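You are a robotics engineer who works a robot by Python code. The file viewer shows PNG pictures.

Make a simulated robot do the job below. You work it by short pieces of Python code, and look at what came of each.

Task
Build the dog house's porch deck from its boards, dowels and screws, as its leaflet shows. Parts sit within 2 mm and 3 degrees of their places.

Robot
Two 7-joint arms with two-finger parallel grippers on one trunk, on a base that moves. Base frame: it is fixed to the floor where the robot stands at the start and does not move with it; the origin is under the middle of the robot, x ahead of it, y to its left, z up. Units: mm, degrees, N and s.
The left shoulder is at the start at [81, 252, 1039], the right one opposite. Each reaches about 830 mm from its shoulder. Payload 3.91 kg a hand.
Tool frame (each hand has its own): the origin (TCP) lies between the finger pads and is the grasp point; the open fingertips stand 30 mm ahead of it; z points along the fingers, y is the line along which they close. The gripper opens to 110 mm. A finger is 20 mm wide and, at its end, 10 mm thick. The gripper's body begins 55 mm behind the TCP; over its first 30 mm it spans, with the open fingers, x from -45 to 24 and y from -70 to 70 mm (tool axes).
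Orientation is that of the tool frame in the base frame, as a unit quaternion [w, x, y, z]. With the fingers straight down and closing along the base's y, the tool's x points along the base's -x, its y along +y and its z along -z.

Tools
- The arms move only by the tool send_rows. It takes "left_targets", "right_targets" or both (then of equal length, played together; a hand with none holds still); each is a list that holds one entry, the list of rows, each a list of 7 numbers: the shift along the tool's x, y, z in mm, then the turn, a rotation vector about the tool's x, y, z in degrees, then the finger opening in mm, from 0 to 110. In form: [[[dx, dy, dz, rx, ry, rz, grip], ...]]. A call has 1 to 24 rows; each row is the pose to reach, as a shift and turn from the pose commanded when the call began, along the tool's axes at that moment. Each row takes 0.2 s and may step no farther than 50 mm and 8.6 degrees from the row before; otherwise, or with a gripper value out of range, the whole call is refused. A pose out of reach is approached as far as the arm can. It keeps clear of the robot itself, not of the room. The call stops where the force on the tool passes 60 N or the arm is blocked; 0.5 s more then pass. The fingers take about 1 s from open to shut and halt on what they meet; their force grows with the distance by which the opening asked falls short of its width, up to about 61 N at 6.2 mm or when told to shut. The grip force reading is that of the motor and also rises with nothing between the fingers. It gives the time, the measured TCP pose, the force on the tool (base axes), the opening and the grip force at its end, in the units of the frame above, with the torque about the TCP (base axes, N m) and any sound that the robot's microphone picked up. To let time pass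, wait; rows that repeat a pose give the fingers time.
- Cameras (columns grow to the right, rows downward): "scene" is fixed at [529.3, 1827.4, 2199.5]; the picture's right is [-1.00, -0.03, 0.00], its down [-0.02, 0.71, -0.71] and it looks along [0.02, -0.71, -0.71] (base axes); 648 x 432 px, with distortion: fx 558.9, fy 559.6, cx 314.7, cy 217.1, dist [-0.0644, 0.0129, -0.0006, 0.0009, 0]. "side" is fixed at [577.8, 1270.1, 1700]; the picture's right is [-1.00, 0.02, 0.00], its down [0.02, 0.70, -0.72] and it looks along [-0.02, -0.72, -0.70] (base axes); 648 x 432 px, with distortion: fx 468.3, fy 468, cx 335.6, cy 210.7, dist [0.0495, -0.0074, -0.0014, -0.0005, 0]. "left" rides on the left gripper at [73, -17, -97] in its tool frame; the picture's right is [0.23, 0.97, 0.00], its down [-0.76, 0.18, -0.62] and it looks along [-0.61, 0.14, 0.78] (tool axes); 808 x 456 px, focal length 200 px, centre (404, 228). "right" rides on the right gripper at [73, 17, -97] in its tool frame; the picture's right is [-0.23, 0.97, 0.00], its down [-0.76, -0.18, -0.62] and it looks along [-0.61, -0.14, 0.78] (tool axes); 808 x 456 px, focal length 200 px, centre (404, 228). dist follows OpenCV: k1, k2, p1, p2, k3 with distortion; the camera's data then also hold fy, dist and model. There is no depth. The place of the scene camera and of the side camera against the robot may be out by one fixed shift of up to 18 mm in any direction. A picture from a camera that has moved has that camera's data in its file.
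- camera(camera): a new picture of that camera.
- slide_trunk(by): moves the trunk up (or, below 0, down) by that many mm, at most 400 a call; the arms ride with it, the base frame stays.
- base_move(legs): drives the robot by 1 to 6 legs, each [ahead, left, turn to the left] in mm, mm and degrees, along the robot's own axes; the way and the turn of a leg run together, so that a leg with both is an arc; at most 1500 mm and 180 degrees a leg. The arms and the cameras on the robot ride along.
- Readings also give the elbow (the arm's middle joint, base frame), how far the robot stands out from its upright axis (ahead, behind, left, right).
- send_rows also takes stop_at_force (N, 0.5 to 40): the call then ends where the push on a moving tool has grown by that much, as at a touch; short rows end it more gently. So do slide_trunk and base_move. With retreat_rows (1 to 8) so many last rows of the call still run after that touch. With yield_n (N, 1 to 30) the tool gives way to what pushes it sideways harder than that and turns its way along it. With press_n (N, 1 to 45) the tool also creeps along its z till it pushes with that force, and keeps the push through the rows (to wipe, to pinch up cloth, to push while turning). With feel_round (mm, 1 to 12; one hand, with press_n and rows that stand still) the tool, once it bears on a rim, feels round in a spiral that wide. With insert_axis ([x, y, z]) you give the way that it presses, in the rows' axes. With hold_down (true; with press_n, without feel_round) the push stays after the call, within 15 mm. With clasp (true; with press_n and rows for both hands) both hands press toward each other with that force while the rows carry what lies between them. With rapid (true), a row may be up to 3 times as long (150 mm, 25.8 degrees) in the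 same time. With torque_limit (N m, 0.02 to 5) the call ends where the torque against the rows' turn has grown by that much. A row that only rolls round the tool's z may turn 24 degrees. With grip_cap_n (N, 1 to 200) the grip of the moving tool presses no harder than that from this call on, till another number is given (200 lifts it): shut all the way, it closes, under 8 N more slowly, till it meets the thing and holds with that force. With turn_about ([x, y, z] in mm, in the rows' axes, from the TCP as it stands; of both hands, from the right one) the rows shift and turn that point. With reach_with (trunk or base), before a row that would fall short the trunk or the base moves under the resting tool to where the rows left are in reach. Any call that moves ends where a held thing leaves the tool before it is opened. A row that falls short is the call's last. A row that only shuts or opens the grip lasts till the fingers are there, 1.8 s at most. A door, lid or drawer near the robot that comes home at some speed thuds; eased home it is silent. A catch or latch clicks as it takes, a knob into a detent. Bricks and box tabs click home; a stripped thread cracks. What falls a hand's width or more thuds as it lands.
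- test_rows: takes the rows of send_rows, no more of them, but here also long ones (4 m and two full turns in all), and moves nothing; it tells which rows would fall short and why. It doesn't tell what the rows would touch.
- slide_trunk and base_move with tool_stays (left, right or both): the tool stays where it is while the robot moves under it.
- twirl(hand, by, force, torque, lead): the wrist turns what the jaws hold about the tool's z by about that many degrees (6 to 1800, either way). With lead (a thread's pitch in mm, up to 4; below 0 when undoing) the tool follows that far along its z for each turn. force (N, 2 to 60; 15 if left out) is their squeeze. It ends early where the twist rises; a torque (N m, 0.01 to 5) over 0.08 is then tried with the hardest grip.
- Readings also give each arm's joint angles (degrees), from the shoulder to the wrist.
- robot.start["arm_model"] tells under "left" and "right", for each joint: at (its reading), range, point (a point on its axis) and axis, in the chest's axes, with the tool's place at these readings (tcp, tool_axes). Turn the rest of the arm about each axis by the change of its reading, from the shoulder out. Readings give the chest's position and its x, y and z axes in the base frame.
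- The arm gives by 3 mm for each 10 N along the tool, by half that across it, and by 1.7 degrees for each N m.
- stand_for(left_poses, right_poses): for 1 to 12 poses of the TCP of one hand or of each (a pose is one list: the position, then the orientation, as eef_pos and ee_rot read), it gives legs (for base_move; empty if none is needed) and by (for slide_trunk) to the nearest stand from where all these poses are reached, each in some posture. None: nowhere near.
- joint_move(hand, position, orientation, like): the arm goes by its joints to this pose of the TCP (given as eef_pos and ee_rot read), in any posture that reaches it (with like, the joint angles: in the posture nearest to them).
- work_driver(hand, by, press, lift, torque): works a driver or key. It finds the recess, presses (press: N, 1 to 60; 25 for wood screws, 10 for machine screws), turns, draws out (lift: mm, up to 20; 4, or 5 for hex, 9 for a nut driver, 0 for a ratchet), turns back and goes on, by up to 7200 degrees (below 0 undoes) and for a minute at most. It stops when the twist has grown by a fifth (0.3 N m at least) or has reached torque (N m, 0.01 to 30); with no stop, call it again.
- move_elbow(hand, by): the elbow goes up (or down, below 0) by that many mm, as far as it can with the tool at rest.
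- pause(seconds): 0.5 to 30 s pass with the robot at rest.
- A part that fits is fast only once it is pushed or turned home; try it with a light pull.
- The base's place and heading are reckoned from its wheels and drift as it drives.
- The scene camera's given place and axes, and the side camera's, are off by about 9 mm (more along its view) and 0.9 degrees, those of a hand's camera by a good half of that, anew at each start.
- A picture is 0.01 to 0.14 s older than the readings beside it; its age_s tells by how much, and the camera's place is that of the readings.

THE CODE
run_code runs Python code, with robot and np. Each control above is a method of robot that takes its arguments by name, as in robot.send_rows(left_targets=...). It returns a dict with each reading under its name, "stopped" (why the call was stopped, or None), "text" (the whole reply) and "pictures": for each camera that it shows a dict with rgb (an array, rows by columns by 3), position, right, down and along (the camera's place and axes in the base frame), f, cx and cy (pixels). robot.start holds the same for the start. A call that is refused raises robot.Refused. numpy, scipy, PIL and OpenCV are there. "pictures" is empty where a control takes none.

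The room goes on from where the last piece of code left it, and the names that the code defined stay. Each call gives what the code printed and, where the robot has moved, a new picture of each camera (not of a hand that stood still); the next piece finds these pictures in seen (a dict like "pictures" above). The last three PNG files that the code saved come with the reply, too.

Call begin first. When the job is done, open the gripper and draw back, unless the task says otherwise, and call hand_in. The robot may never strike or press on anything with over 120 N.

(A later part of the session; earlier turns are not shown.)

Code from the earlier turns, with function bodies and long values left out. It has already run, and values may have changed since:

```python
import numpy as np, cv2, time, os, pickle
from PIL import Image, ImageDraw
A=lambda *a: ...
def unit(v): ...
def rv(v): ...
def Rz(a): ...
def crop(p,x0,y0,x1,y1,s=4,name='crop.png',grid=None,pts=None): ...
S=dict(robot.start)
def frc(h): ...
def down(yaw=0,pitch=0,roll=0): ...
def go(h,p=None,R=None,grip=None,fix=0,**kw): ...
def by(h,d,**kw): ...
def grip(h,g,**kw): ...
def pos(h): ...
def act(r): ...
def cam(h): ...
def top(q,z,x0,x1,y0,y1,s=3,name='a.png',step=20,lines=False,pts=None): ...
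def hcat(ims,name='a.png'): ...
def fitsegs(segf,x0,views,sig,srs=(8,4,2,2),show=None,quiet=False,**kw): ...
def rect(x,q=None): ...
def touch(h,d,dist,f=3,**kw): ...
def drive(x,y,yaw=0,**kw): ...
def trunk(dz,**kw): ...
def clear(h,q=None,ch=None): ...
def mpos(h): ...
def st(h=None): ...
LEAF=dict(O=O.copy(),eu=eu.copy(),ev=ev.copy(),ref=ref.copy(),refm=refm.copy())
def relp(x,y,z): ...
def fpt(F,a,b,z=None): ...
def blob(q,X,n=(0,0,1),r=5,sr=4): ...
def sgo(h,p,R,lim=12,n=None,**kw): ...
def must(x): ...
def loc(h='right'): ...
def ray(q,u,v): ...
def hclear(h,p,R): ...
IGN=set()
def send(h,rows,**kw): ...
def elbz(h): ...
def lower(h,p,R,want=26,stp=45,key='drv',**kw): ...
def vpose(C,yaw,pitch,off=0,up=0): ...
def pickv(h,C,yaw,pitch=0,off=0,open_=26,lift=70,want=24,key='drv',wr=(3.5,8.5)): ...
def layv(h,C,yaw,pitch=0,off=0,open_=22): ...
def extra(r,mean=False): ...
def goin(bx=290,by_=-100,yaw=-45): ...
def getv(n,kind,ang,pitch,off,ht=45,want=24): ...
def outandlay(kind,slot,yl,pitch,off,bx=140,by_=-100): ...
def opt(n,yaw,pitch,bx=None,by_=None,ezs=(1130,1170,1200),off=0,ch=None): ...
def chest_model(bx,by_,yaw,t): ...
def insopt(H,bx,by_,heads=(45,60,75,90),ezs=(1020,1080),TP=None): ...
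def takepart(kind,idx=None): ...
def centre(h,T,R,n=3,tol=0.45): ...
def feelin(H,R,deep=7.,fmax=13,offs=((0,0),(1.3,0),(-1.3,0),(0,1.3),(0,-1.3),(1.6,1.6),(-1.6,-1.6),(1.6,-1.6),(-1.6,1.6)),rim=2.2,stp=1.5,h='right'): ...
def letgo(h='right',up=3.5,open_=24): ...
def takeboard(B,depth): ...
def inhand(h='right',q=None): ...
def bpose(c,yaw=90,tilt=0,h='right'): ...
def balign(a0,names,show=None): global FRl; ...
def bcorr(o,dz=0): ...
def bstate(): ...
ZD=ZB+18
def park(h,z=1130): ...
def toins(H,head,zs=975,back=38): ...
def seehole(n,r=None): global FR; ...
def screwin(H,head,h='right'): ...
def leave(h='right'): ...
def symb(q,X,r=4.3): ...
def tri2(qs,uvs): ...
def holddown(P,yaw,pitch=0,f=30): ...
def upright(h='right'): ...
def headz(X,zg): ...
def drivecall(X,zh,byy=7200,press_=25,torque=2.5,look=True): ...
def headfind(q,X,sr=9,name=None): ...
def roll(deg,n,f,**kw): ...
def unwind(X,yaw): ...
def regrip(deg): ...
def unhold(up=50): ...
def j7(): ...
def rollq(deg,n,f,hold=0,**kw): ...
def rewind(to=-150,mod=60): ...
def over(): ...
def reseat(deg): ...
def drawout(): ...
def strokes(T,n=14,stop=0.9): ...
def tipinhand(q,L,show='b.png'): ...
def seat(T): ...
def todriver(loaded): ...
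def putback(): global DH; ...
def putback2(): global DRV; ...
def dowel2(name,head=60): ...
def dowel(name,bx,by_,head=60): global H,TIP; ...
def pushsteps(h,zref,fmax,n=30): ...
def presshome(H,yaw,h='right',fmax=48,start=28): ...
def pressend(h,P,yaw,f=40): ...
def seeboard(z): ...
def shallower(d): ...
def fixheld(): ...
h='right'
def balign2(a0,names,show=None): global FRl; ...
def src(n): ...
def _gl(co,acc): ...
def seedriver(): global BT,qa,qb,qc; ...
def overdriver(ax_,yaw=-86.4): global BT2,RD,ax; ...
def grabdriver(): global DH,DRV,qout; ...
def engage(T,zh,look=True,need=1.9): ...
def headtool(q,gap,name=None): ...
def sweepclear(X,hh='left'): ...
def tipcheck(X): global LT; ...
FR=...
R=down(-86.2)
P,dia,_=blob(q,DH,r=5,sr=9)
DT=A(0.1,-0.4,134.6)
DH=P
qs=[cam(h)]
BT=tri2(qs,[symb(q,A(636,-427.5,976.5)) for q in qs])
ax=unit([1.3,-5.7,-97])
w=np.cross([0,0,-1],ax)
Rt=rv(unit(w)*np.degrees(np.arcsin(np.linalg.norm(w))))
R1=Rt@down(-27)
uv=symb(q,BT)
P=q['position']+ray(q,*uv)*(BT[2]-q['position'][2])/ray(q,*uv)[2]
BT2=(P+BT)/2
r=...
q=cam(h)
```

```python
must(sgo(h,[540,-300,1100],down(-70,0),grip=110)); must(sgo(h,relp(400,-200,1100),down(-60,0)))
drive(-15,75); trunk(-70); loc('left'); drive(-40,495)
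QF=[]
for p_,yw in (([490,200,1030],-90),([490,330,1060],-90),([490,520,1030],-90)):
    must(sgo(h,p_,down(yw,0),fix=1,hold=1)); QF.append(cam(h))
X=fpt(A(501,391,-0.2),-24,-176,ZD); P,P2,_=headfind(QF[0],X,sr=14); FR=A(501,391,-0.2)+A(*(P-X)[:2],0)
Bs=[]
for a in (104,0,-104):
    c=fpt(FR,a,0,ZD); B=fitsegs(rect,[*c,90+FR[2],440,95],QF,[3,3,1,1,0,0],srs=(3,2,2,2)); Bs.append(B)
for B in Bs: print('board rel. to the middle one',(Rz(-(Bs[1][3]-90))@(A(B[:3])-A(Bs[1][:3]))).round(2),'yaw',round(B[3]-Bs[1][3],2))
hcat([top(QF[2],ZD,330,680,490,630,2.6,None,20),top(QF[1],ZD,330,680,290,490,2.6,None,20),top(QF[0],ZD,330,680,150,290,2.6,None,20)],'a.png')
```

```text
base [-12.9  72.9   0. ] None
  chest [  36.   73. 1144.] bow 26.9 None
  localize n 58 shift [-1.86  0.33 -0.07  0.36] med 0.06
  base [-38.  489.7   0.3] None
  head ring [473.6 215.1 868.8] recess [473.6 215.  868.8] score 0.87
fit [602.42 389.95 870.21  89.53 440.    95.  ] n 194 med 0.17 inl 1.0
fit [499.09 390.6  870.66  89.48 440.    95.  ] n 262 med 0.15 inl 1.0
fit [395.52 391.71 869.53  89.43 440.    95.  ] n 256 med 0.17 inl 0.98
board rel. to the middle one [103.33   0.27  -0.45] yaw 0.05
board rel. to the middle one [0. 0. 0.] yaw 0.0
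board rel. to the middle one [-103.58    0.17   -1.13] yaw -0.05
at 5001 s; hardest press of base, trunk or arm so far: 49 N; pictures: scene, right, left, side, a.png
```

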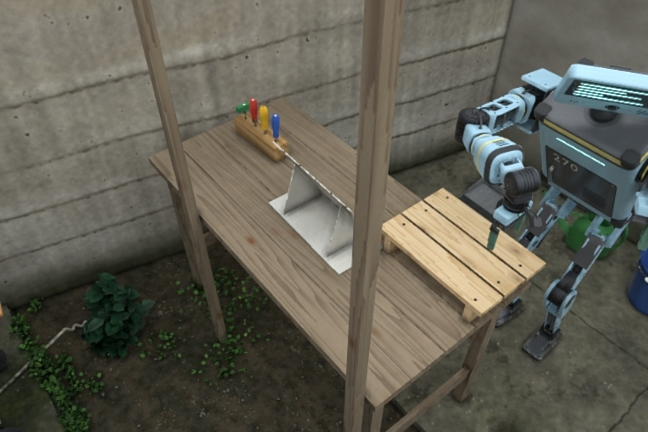

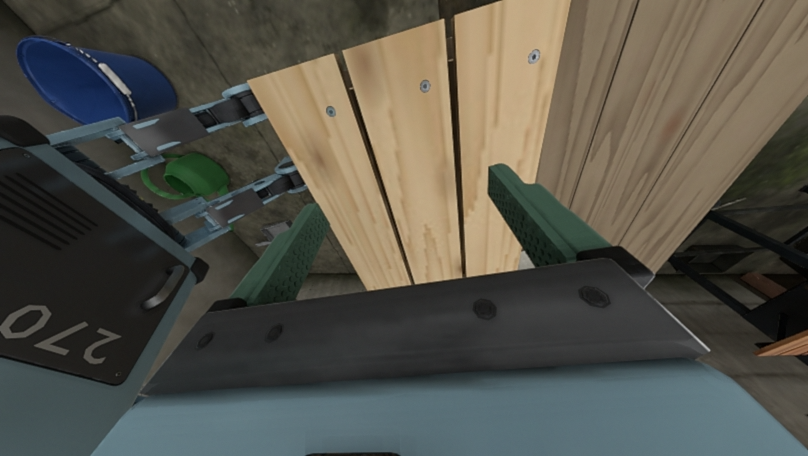

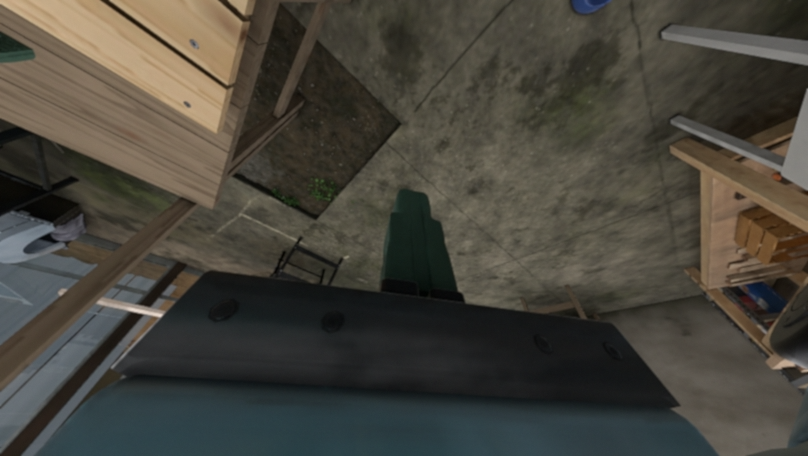

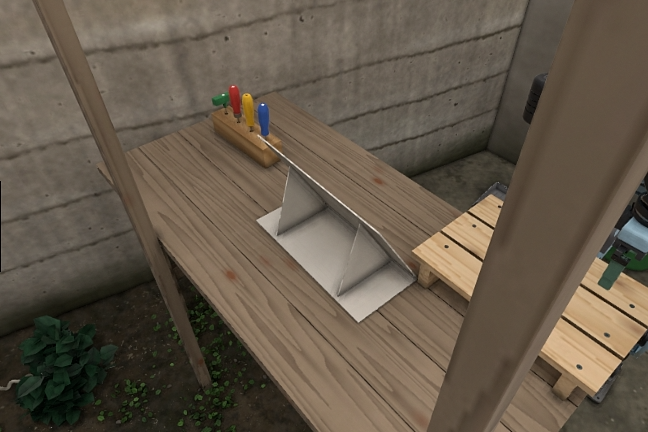

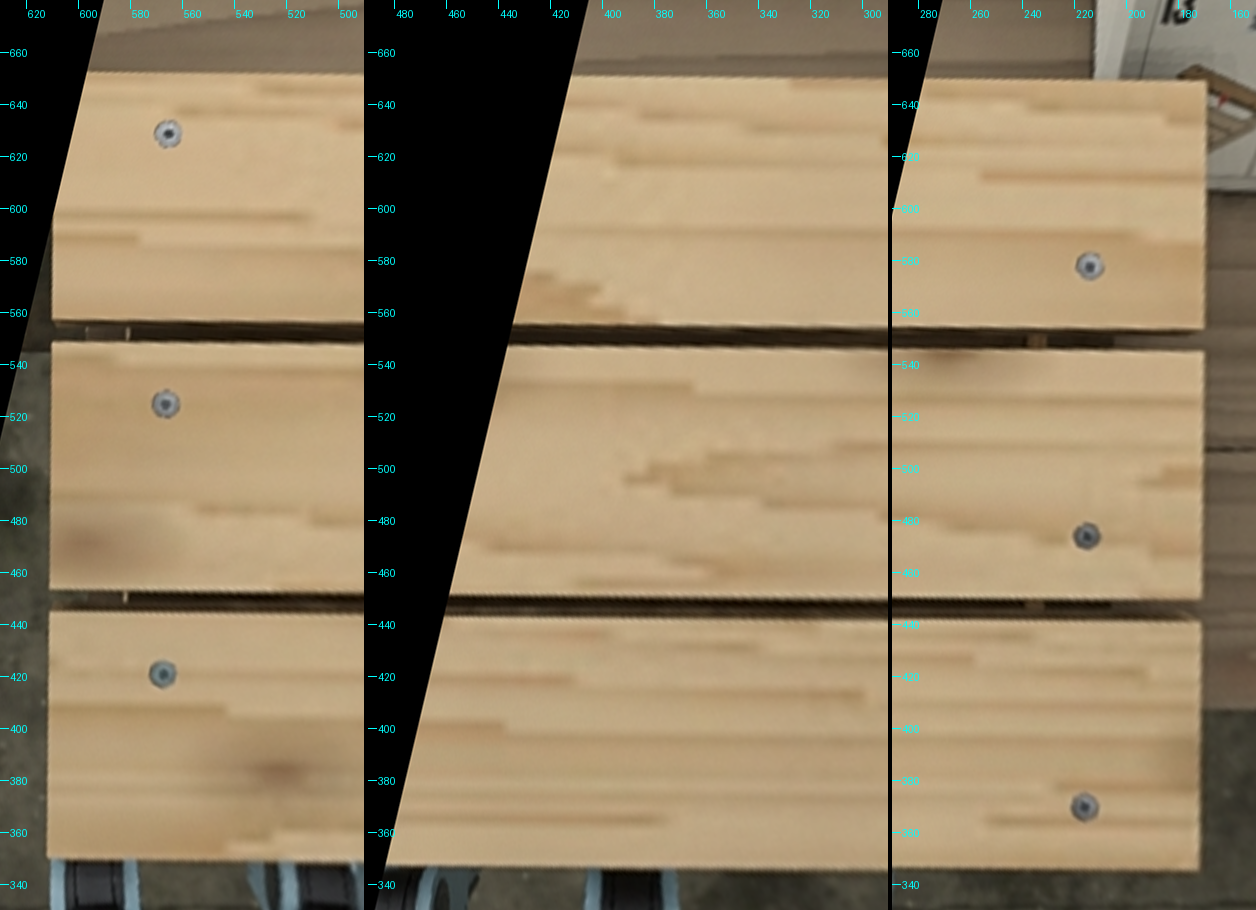

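```python
must(sgo(h,[430,345,1040],down(-30,10),grip=110)); drive(-210,495)
QS=[]
for yy in (250,480):
    must(sgo(h,[270,yy,930],down(0,30))); must(sgo(h,[275,yy,835],down(0,35),fix=1,hold=1)); QS.append(cam(h)); print(QS[-1]['position'].round())
must(sgo(h,[260,400,960],down(0,20)))
Image.fromarray(np.vstack([q['rgb'][:330] for q in QS])).resize((1616,1320),Image.BICUBIC).save('a.png')
```

```text
base [-203.8  495.7    0.7] None
[172. 268. 868.]
[171. 498. 869.]
at 5019 s; hardest press of base, trunk or arm so far: 49 N; pictures: scene, right, left, side, a.png
```

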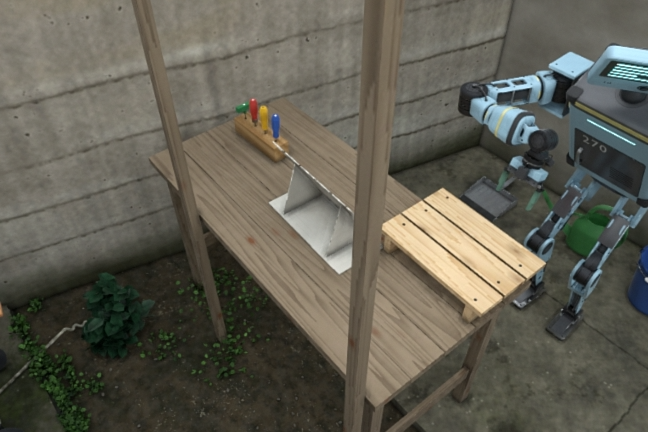

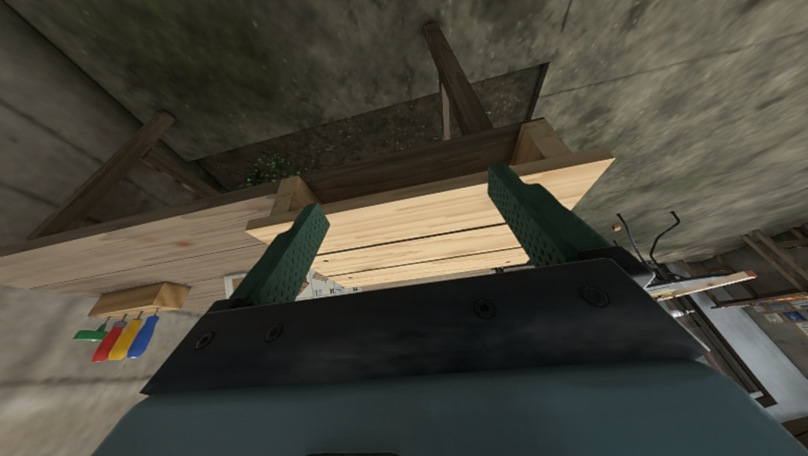

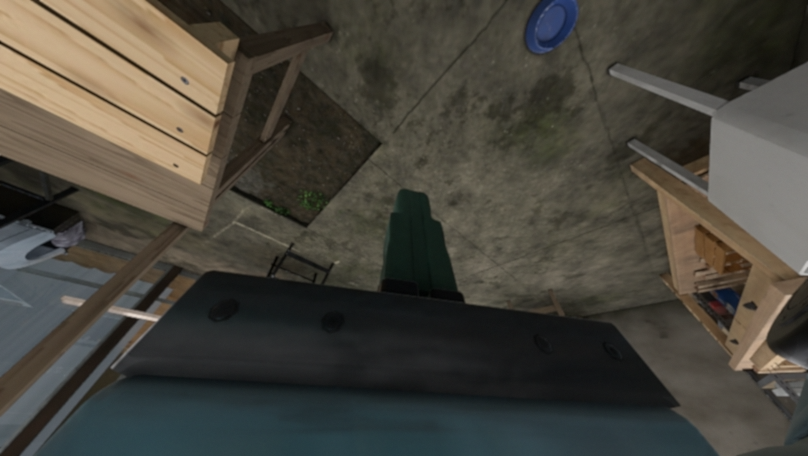

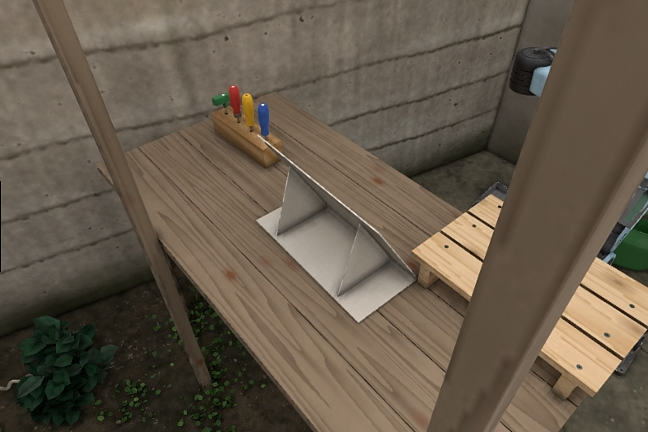

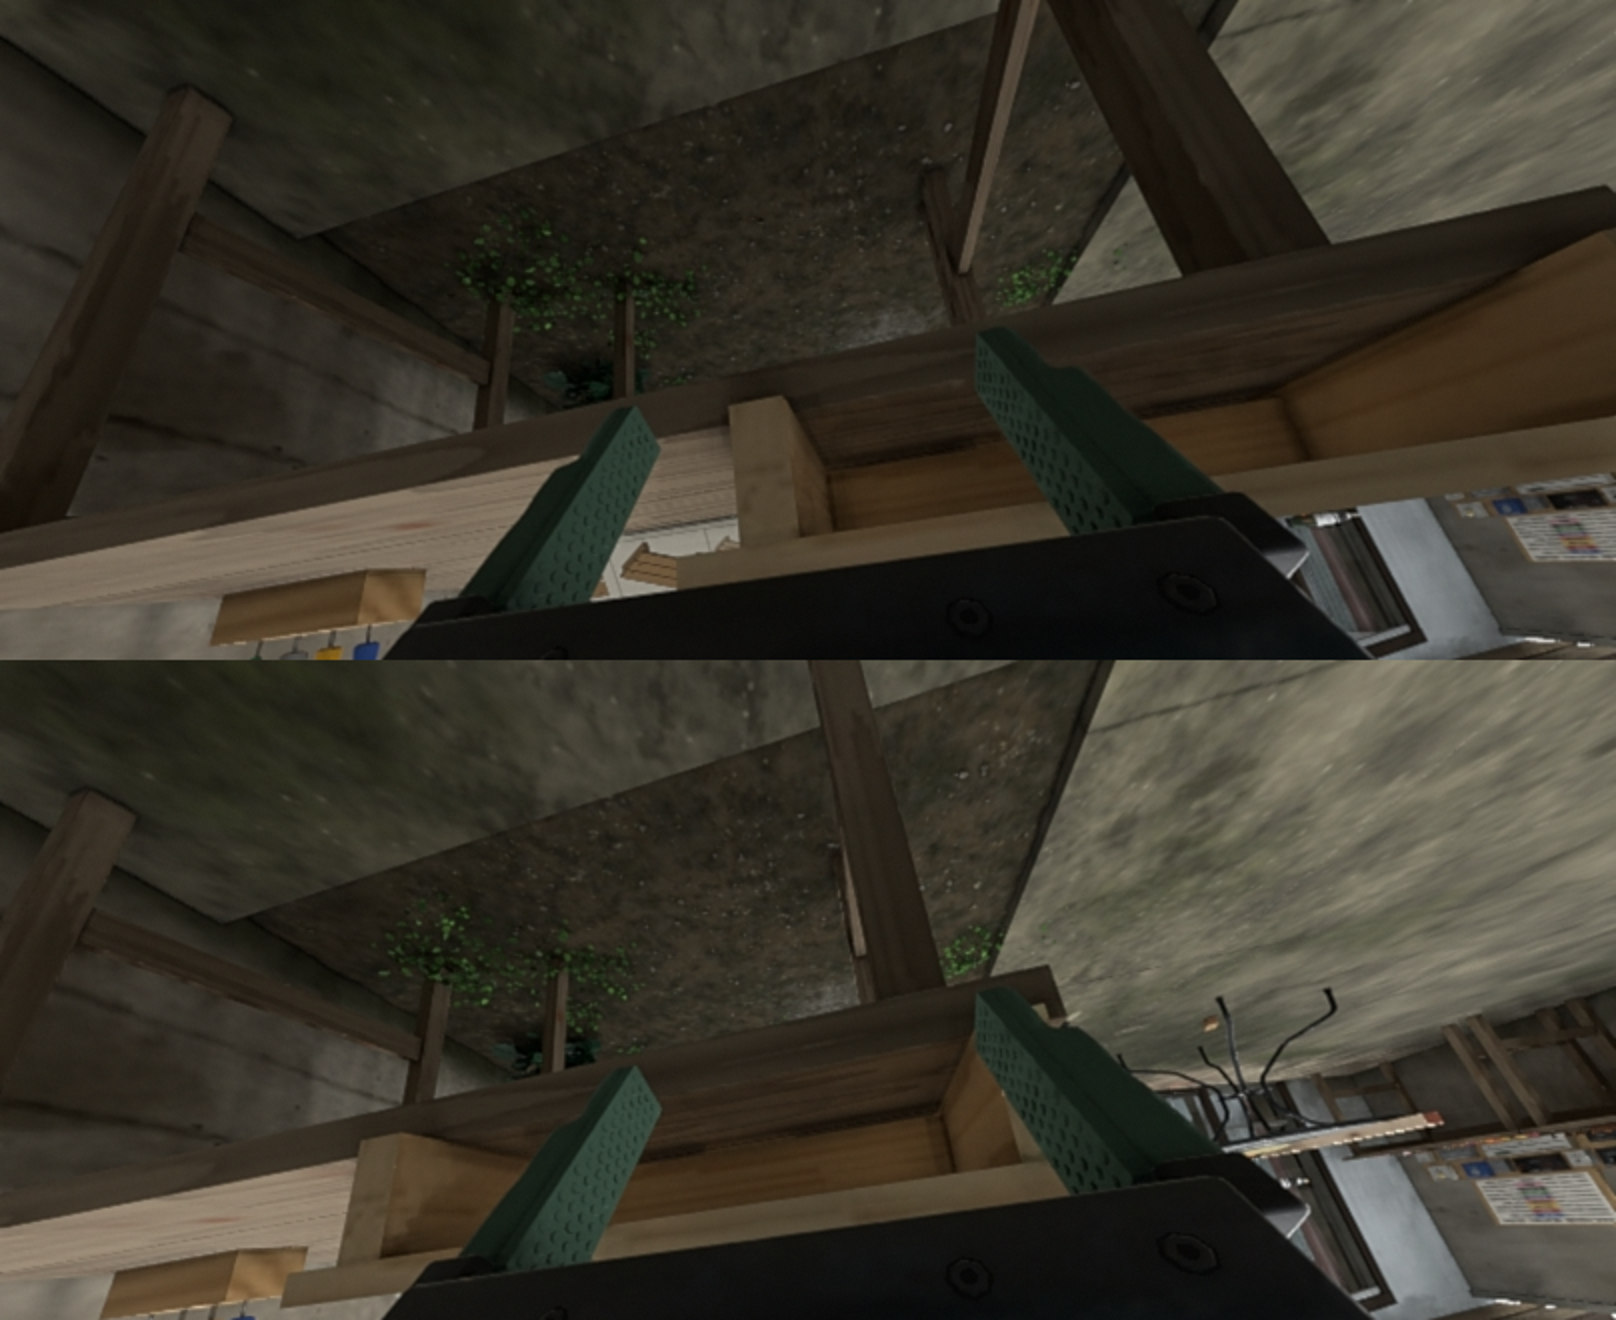

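```python
must(sgo(h,relp(380,-230,1080),down(-30,10),grip=110)); grip('left',110)
drive(-205,150); act(robot.pause(seconds=2))
ims=[]
for c_ in ('scene','side'):
    a0_=robot.start['pictures'][c_]['rgb']; a1_=robot.camera(camera=c_)['pictures'][c_]['rgb']; ims.append(np.hstack([a0_,a1_]))
Image.fromarray(np.vstack(ims)).resize((1620,1080),Image.BICUBIC).save('a.png')
Image.fromarray(np.clip(LEAF['ref'],0,255).astype(np.uint8)).resize((1470,1050),Image.BICUBIC).save('b.png'); st()
print([l_ for l_ in robot.pause(seconds=0.5)['text'].split('\n') if 'hardest' in l_ or 'stops' in l_ or 'sound' in l_])
```

```text
base [-208.2  152.6    0.1] None
L p [ 182.9  481.6 1159. ] z [ 0.153  0.089 -0.984] y [-0.5    0.866  0.001] w 109.4 F [-0.8  0.5 -0.1] T [ 0.01 -0.01  0.  ] j [141  65 -74 120 -72 115 -92] elb [  10.  696. 1202.]
R p [ 172.3  -76.7 1080.8] z [ 0.147 -0.092 -0.985] y [ 0.516  0.857 -0.003] w 110.0 F [0.  0.1 0.6] T [-0.01  0.02 -0.04] j [134  54 -79 131 -76 105 -71] elb [  67. -352. 1197.]
['hardest press of base, trunk or arm so far: 49 N', 'stops so far: 1, the hardest at 91 N']
at 5030 s; hardest press of base, trunk or arm so far: 49 N; pictures: scene, right, left, side, a.png, b.png
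```

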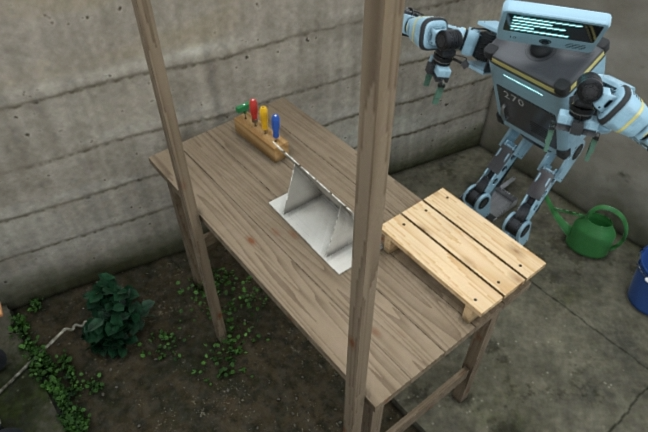

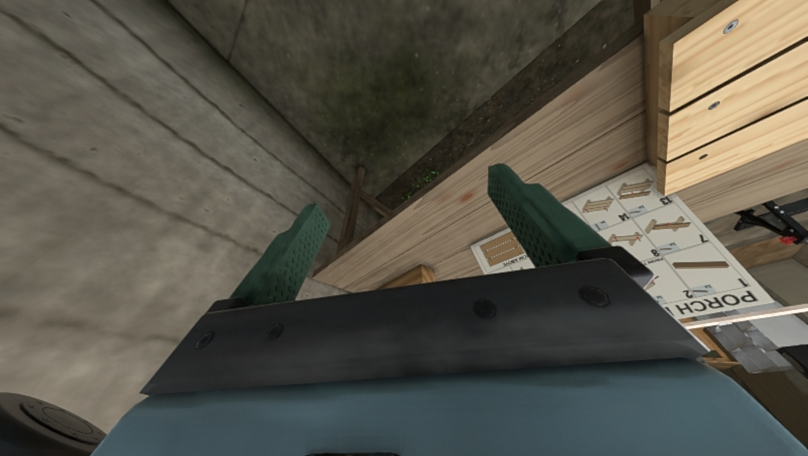

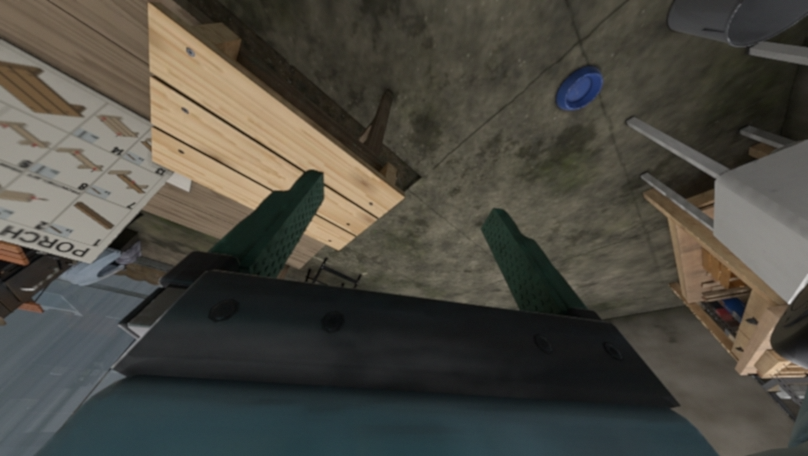

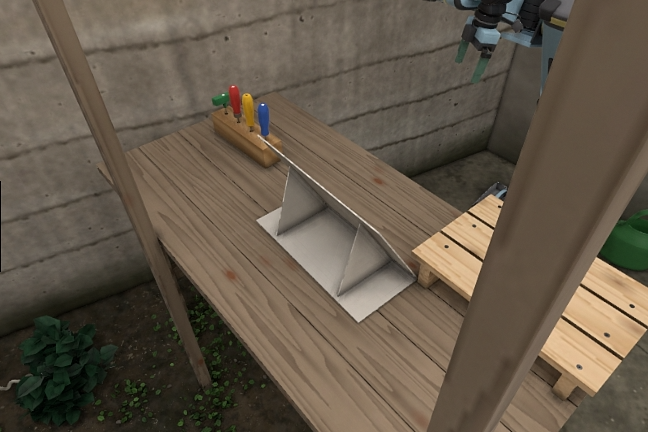

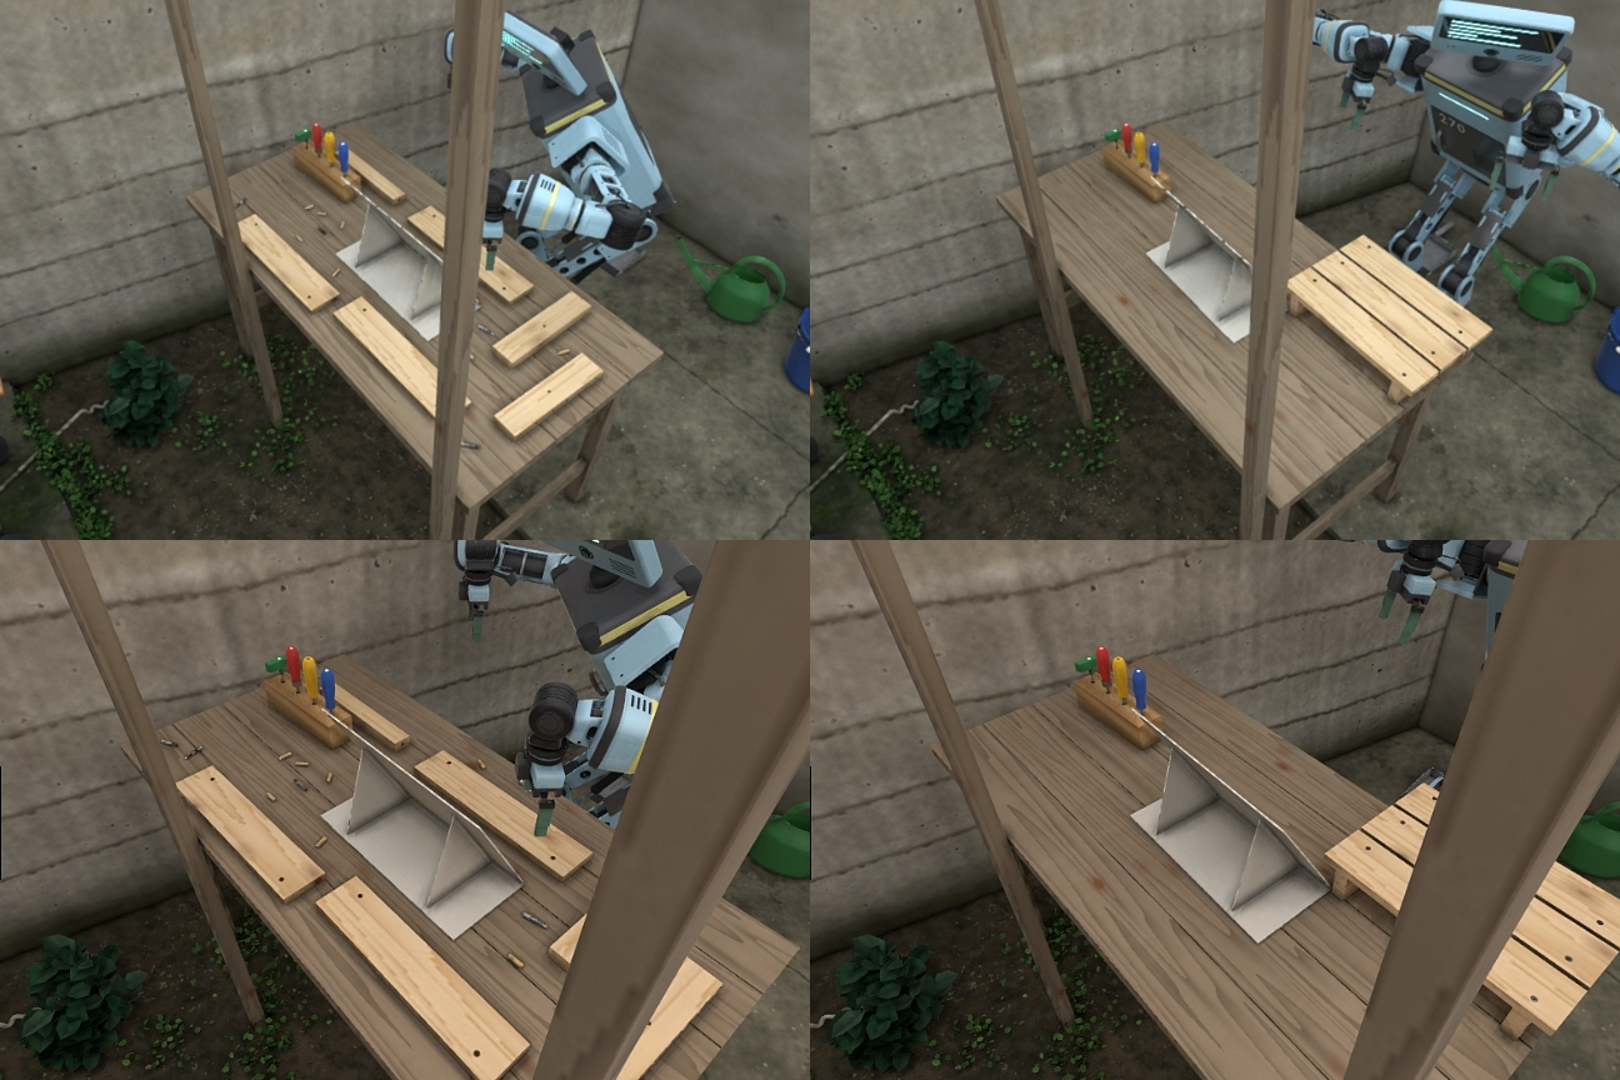

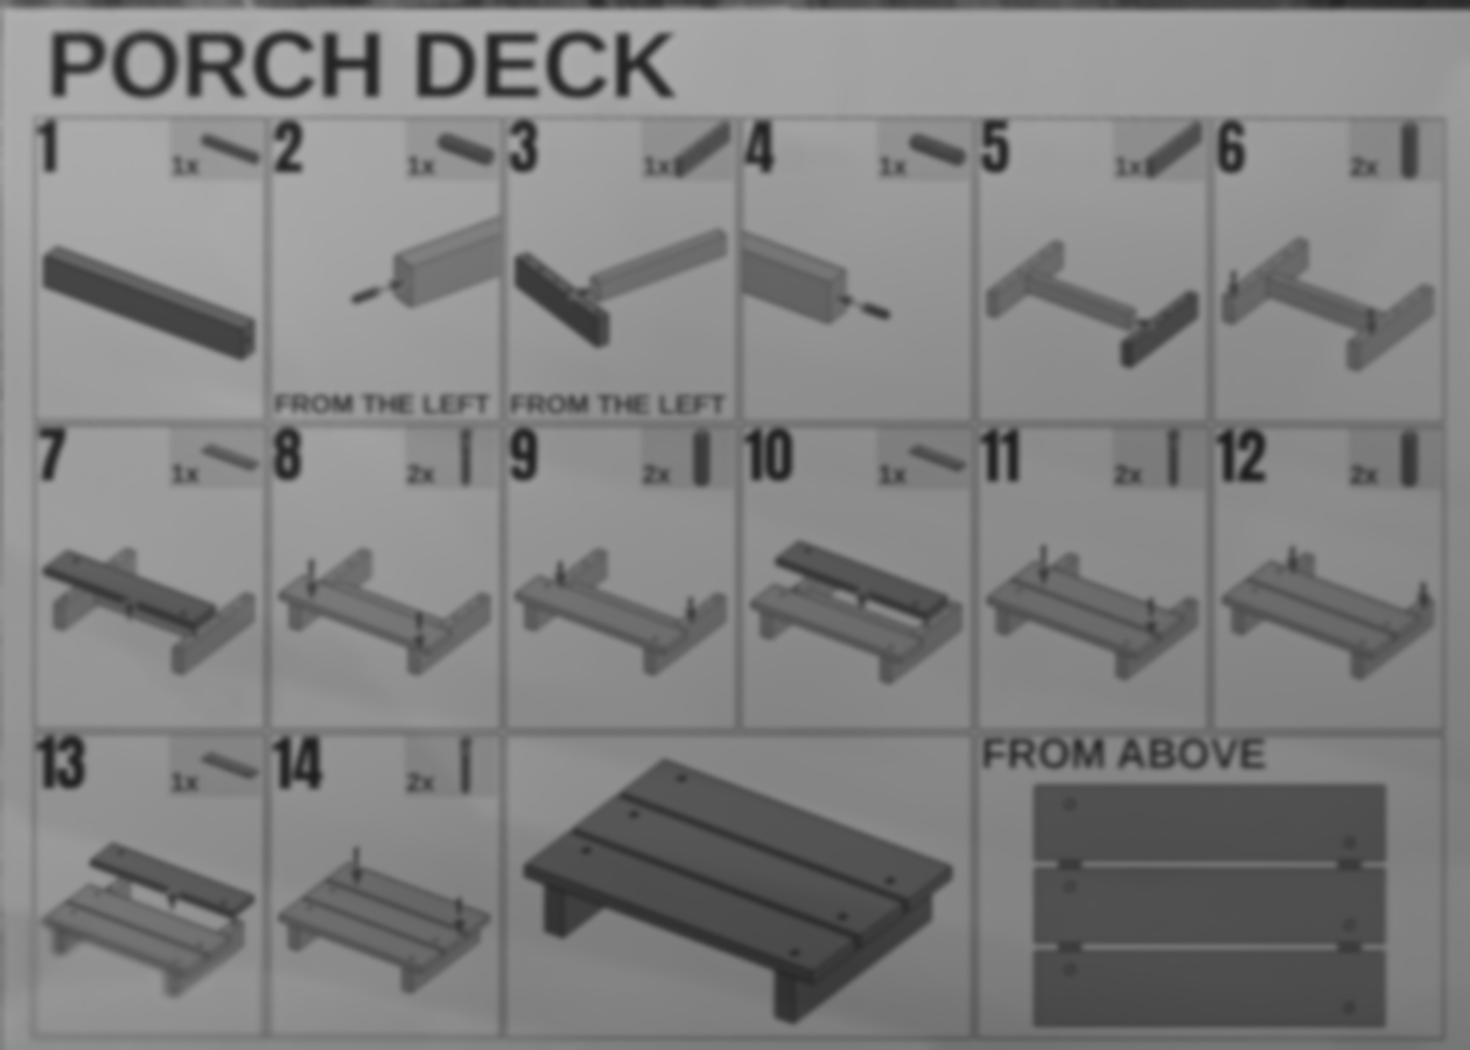

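Request:
hand_in()

```text
Handed in.
```

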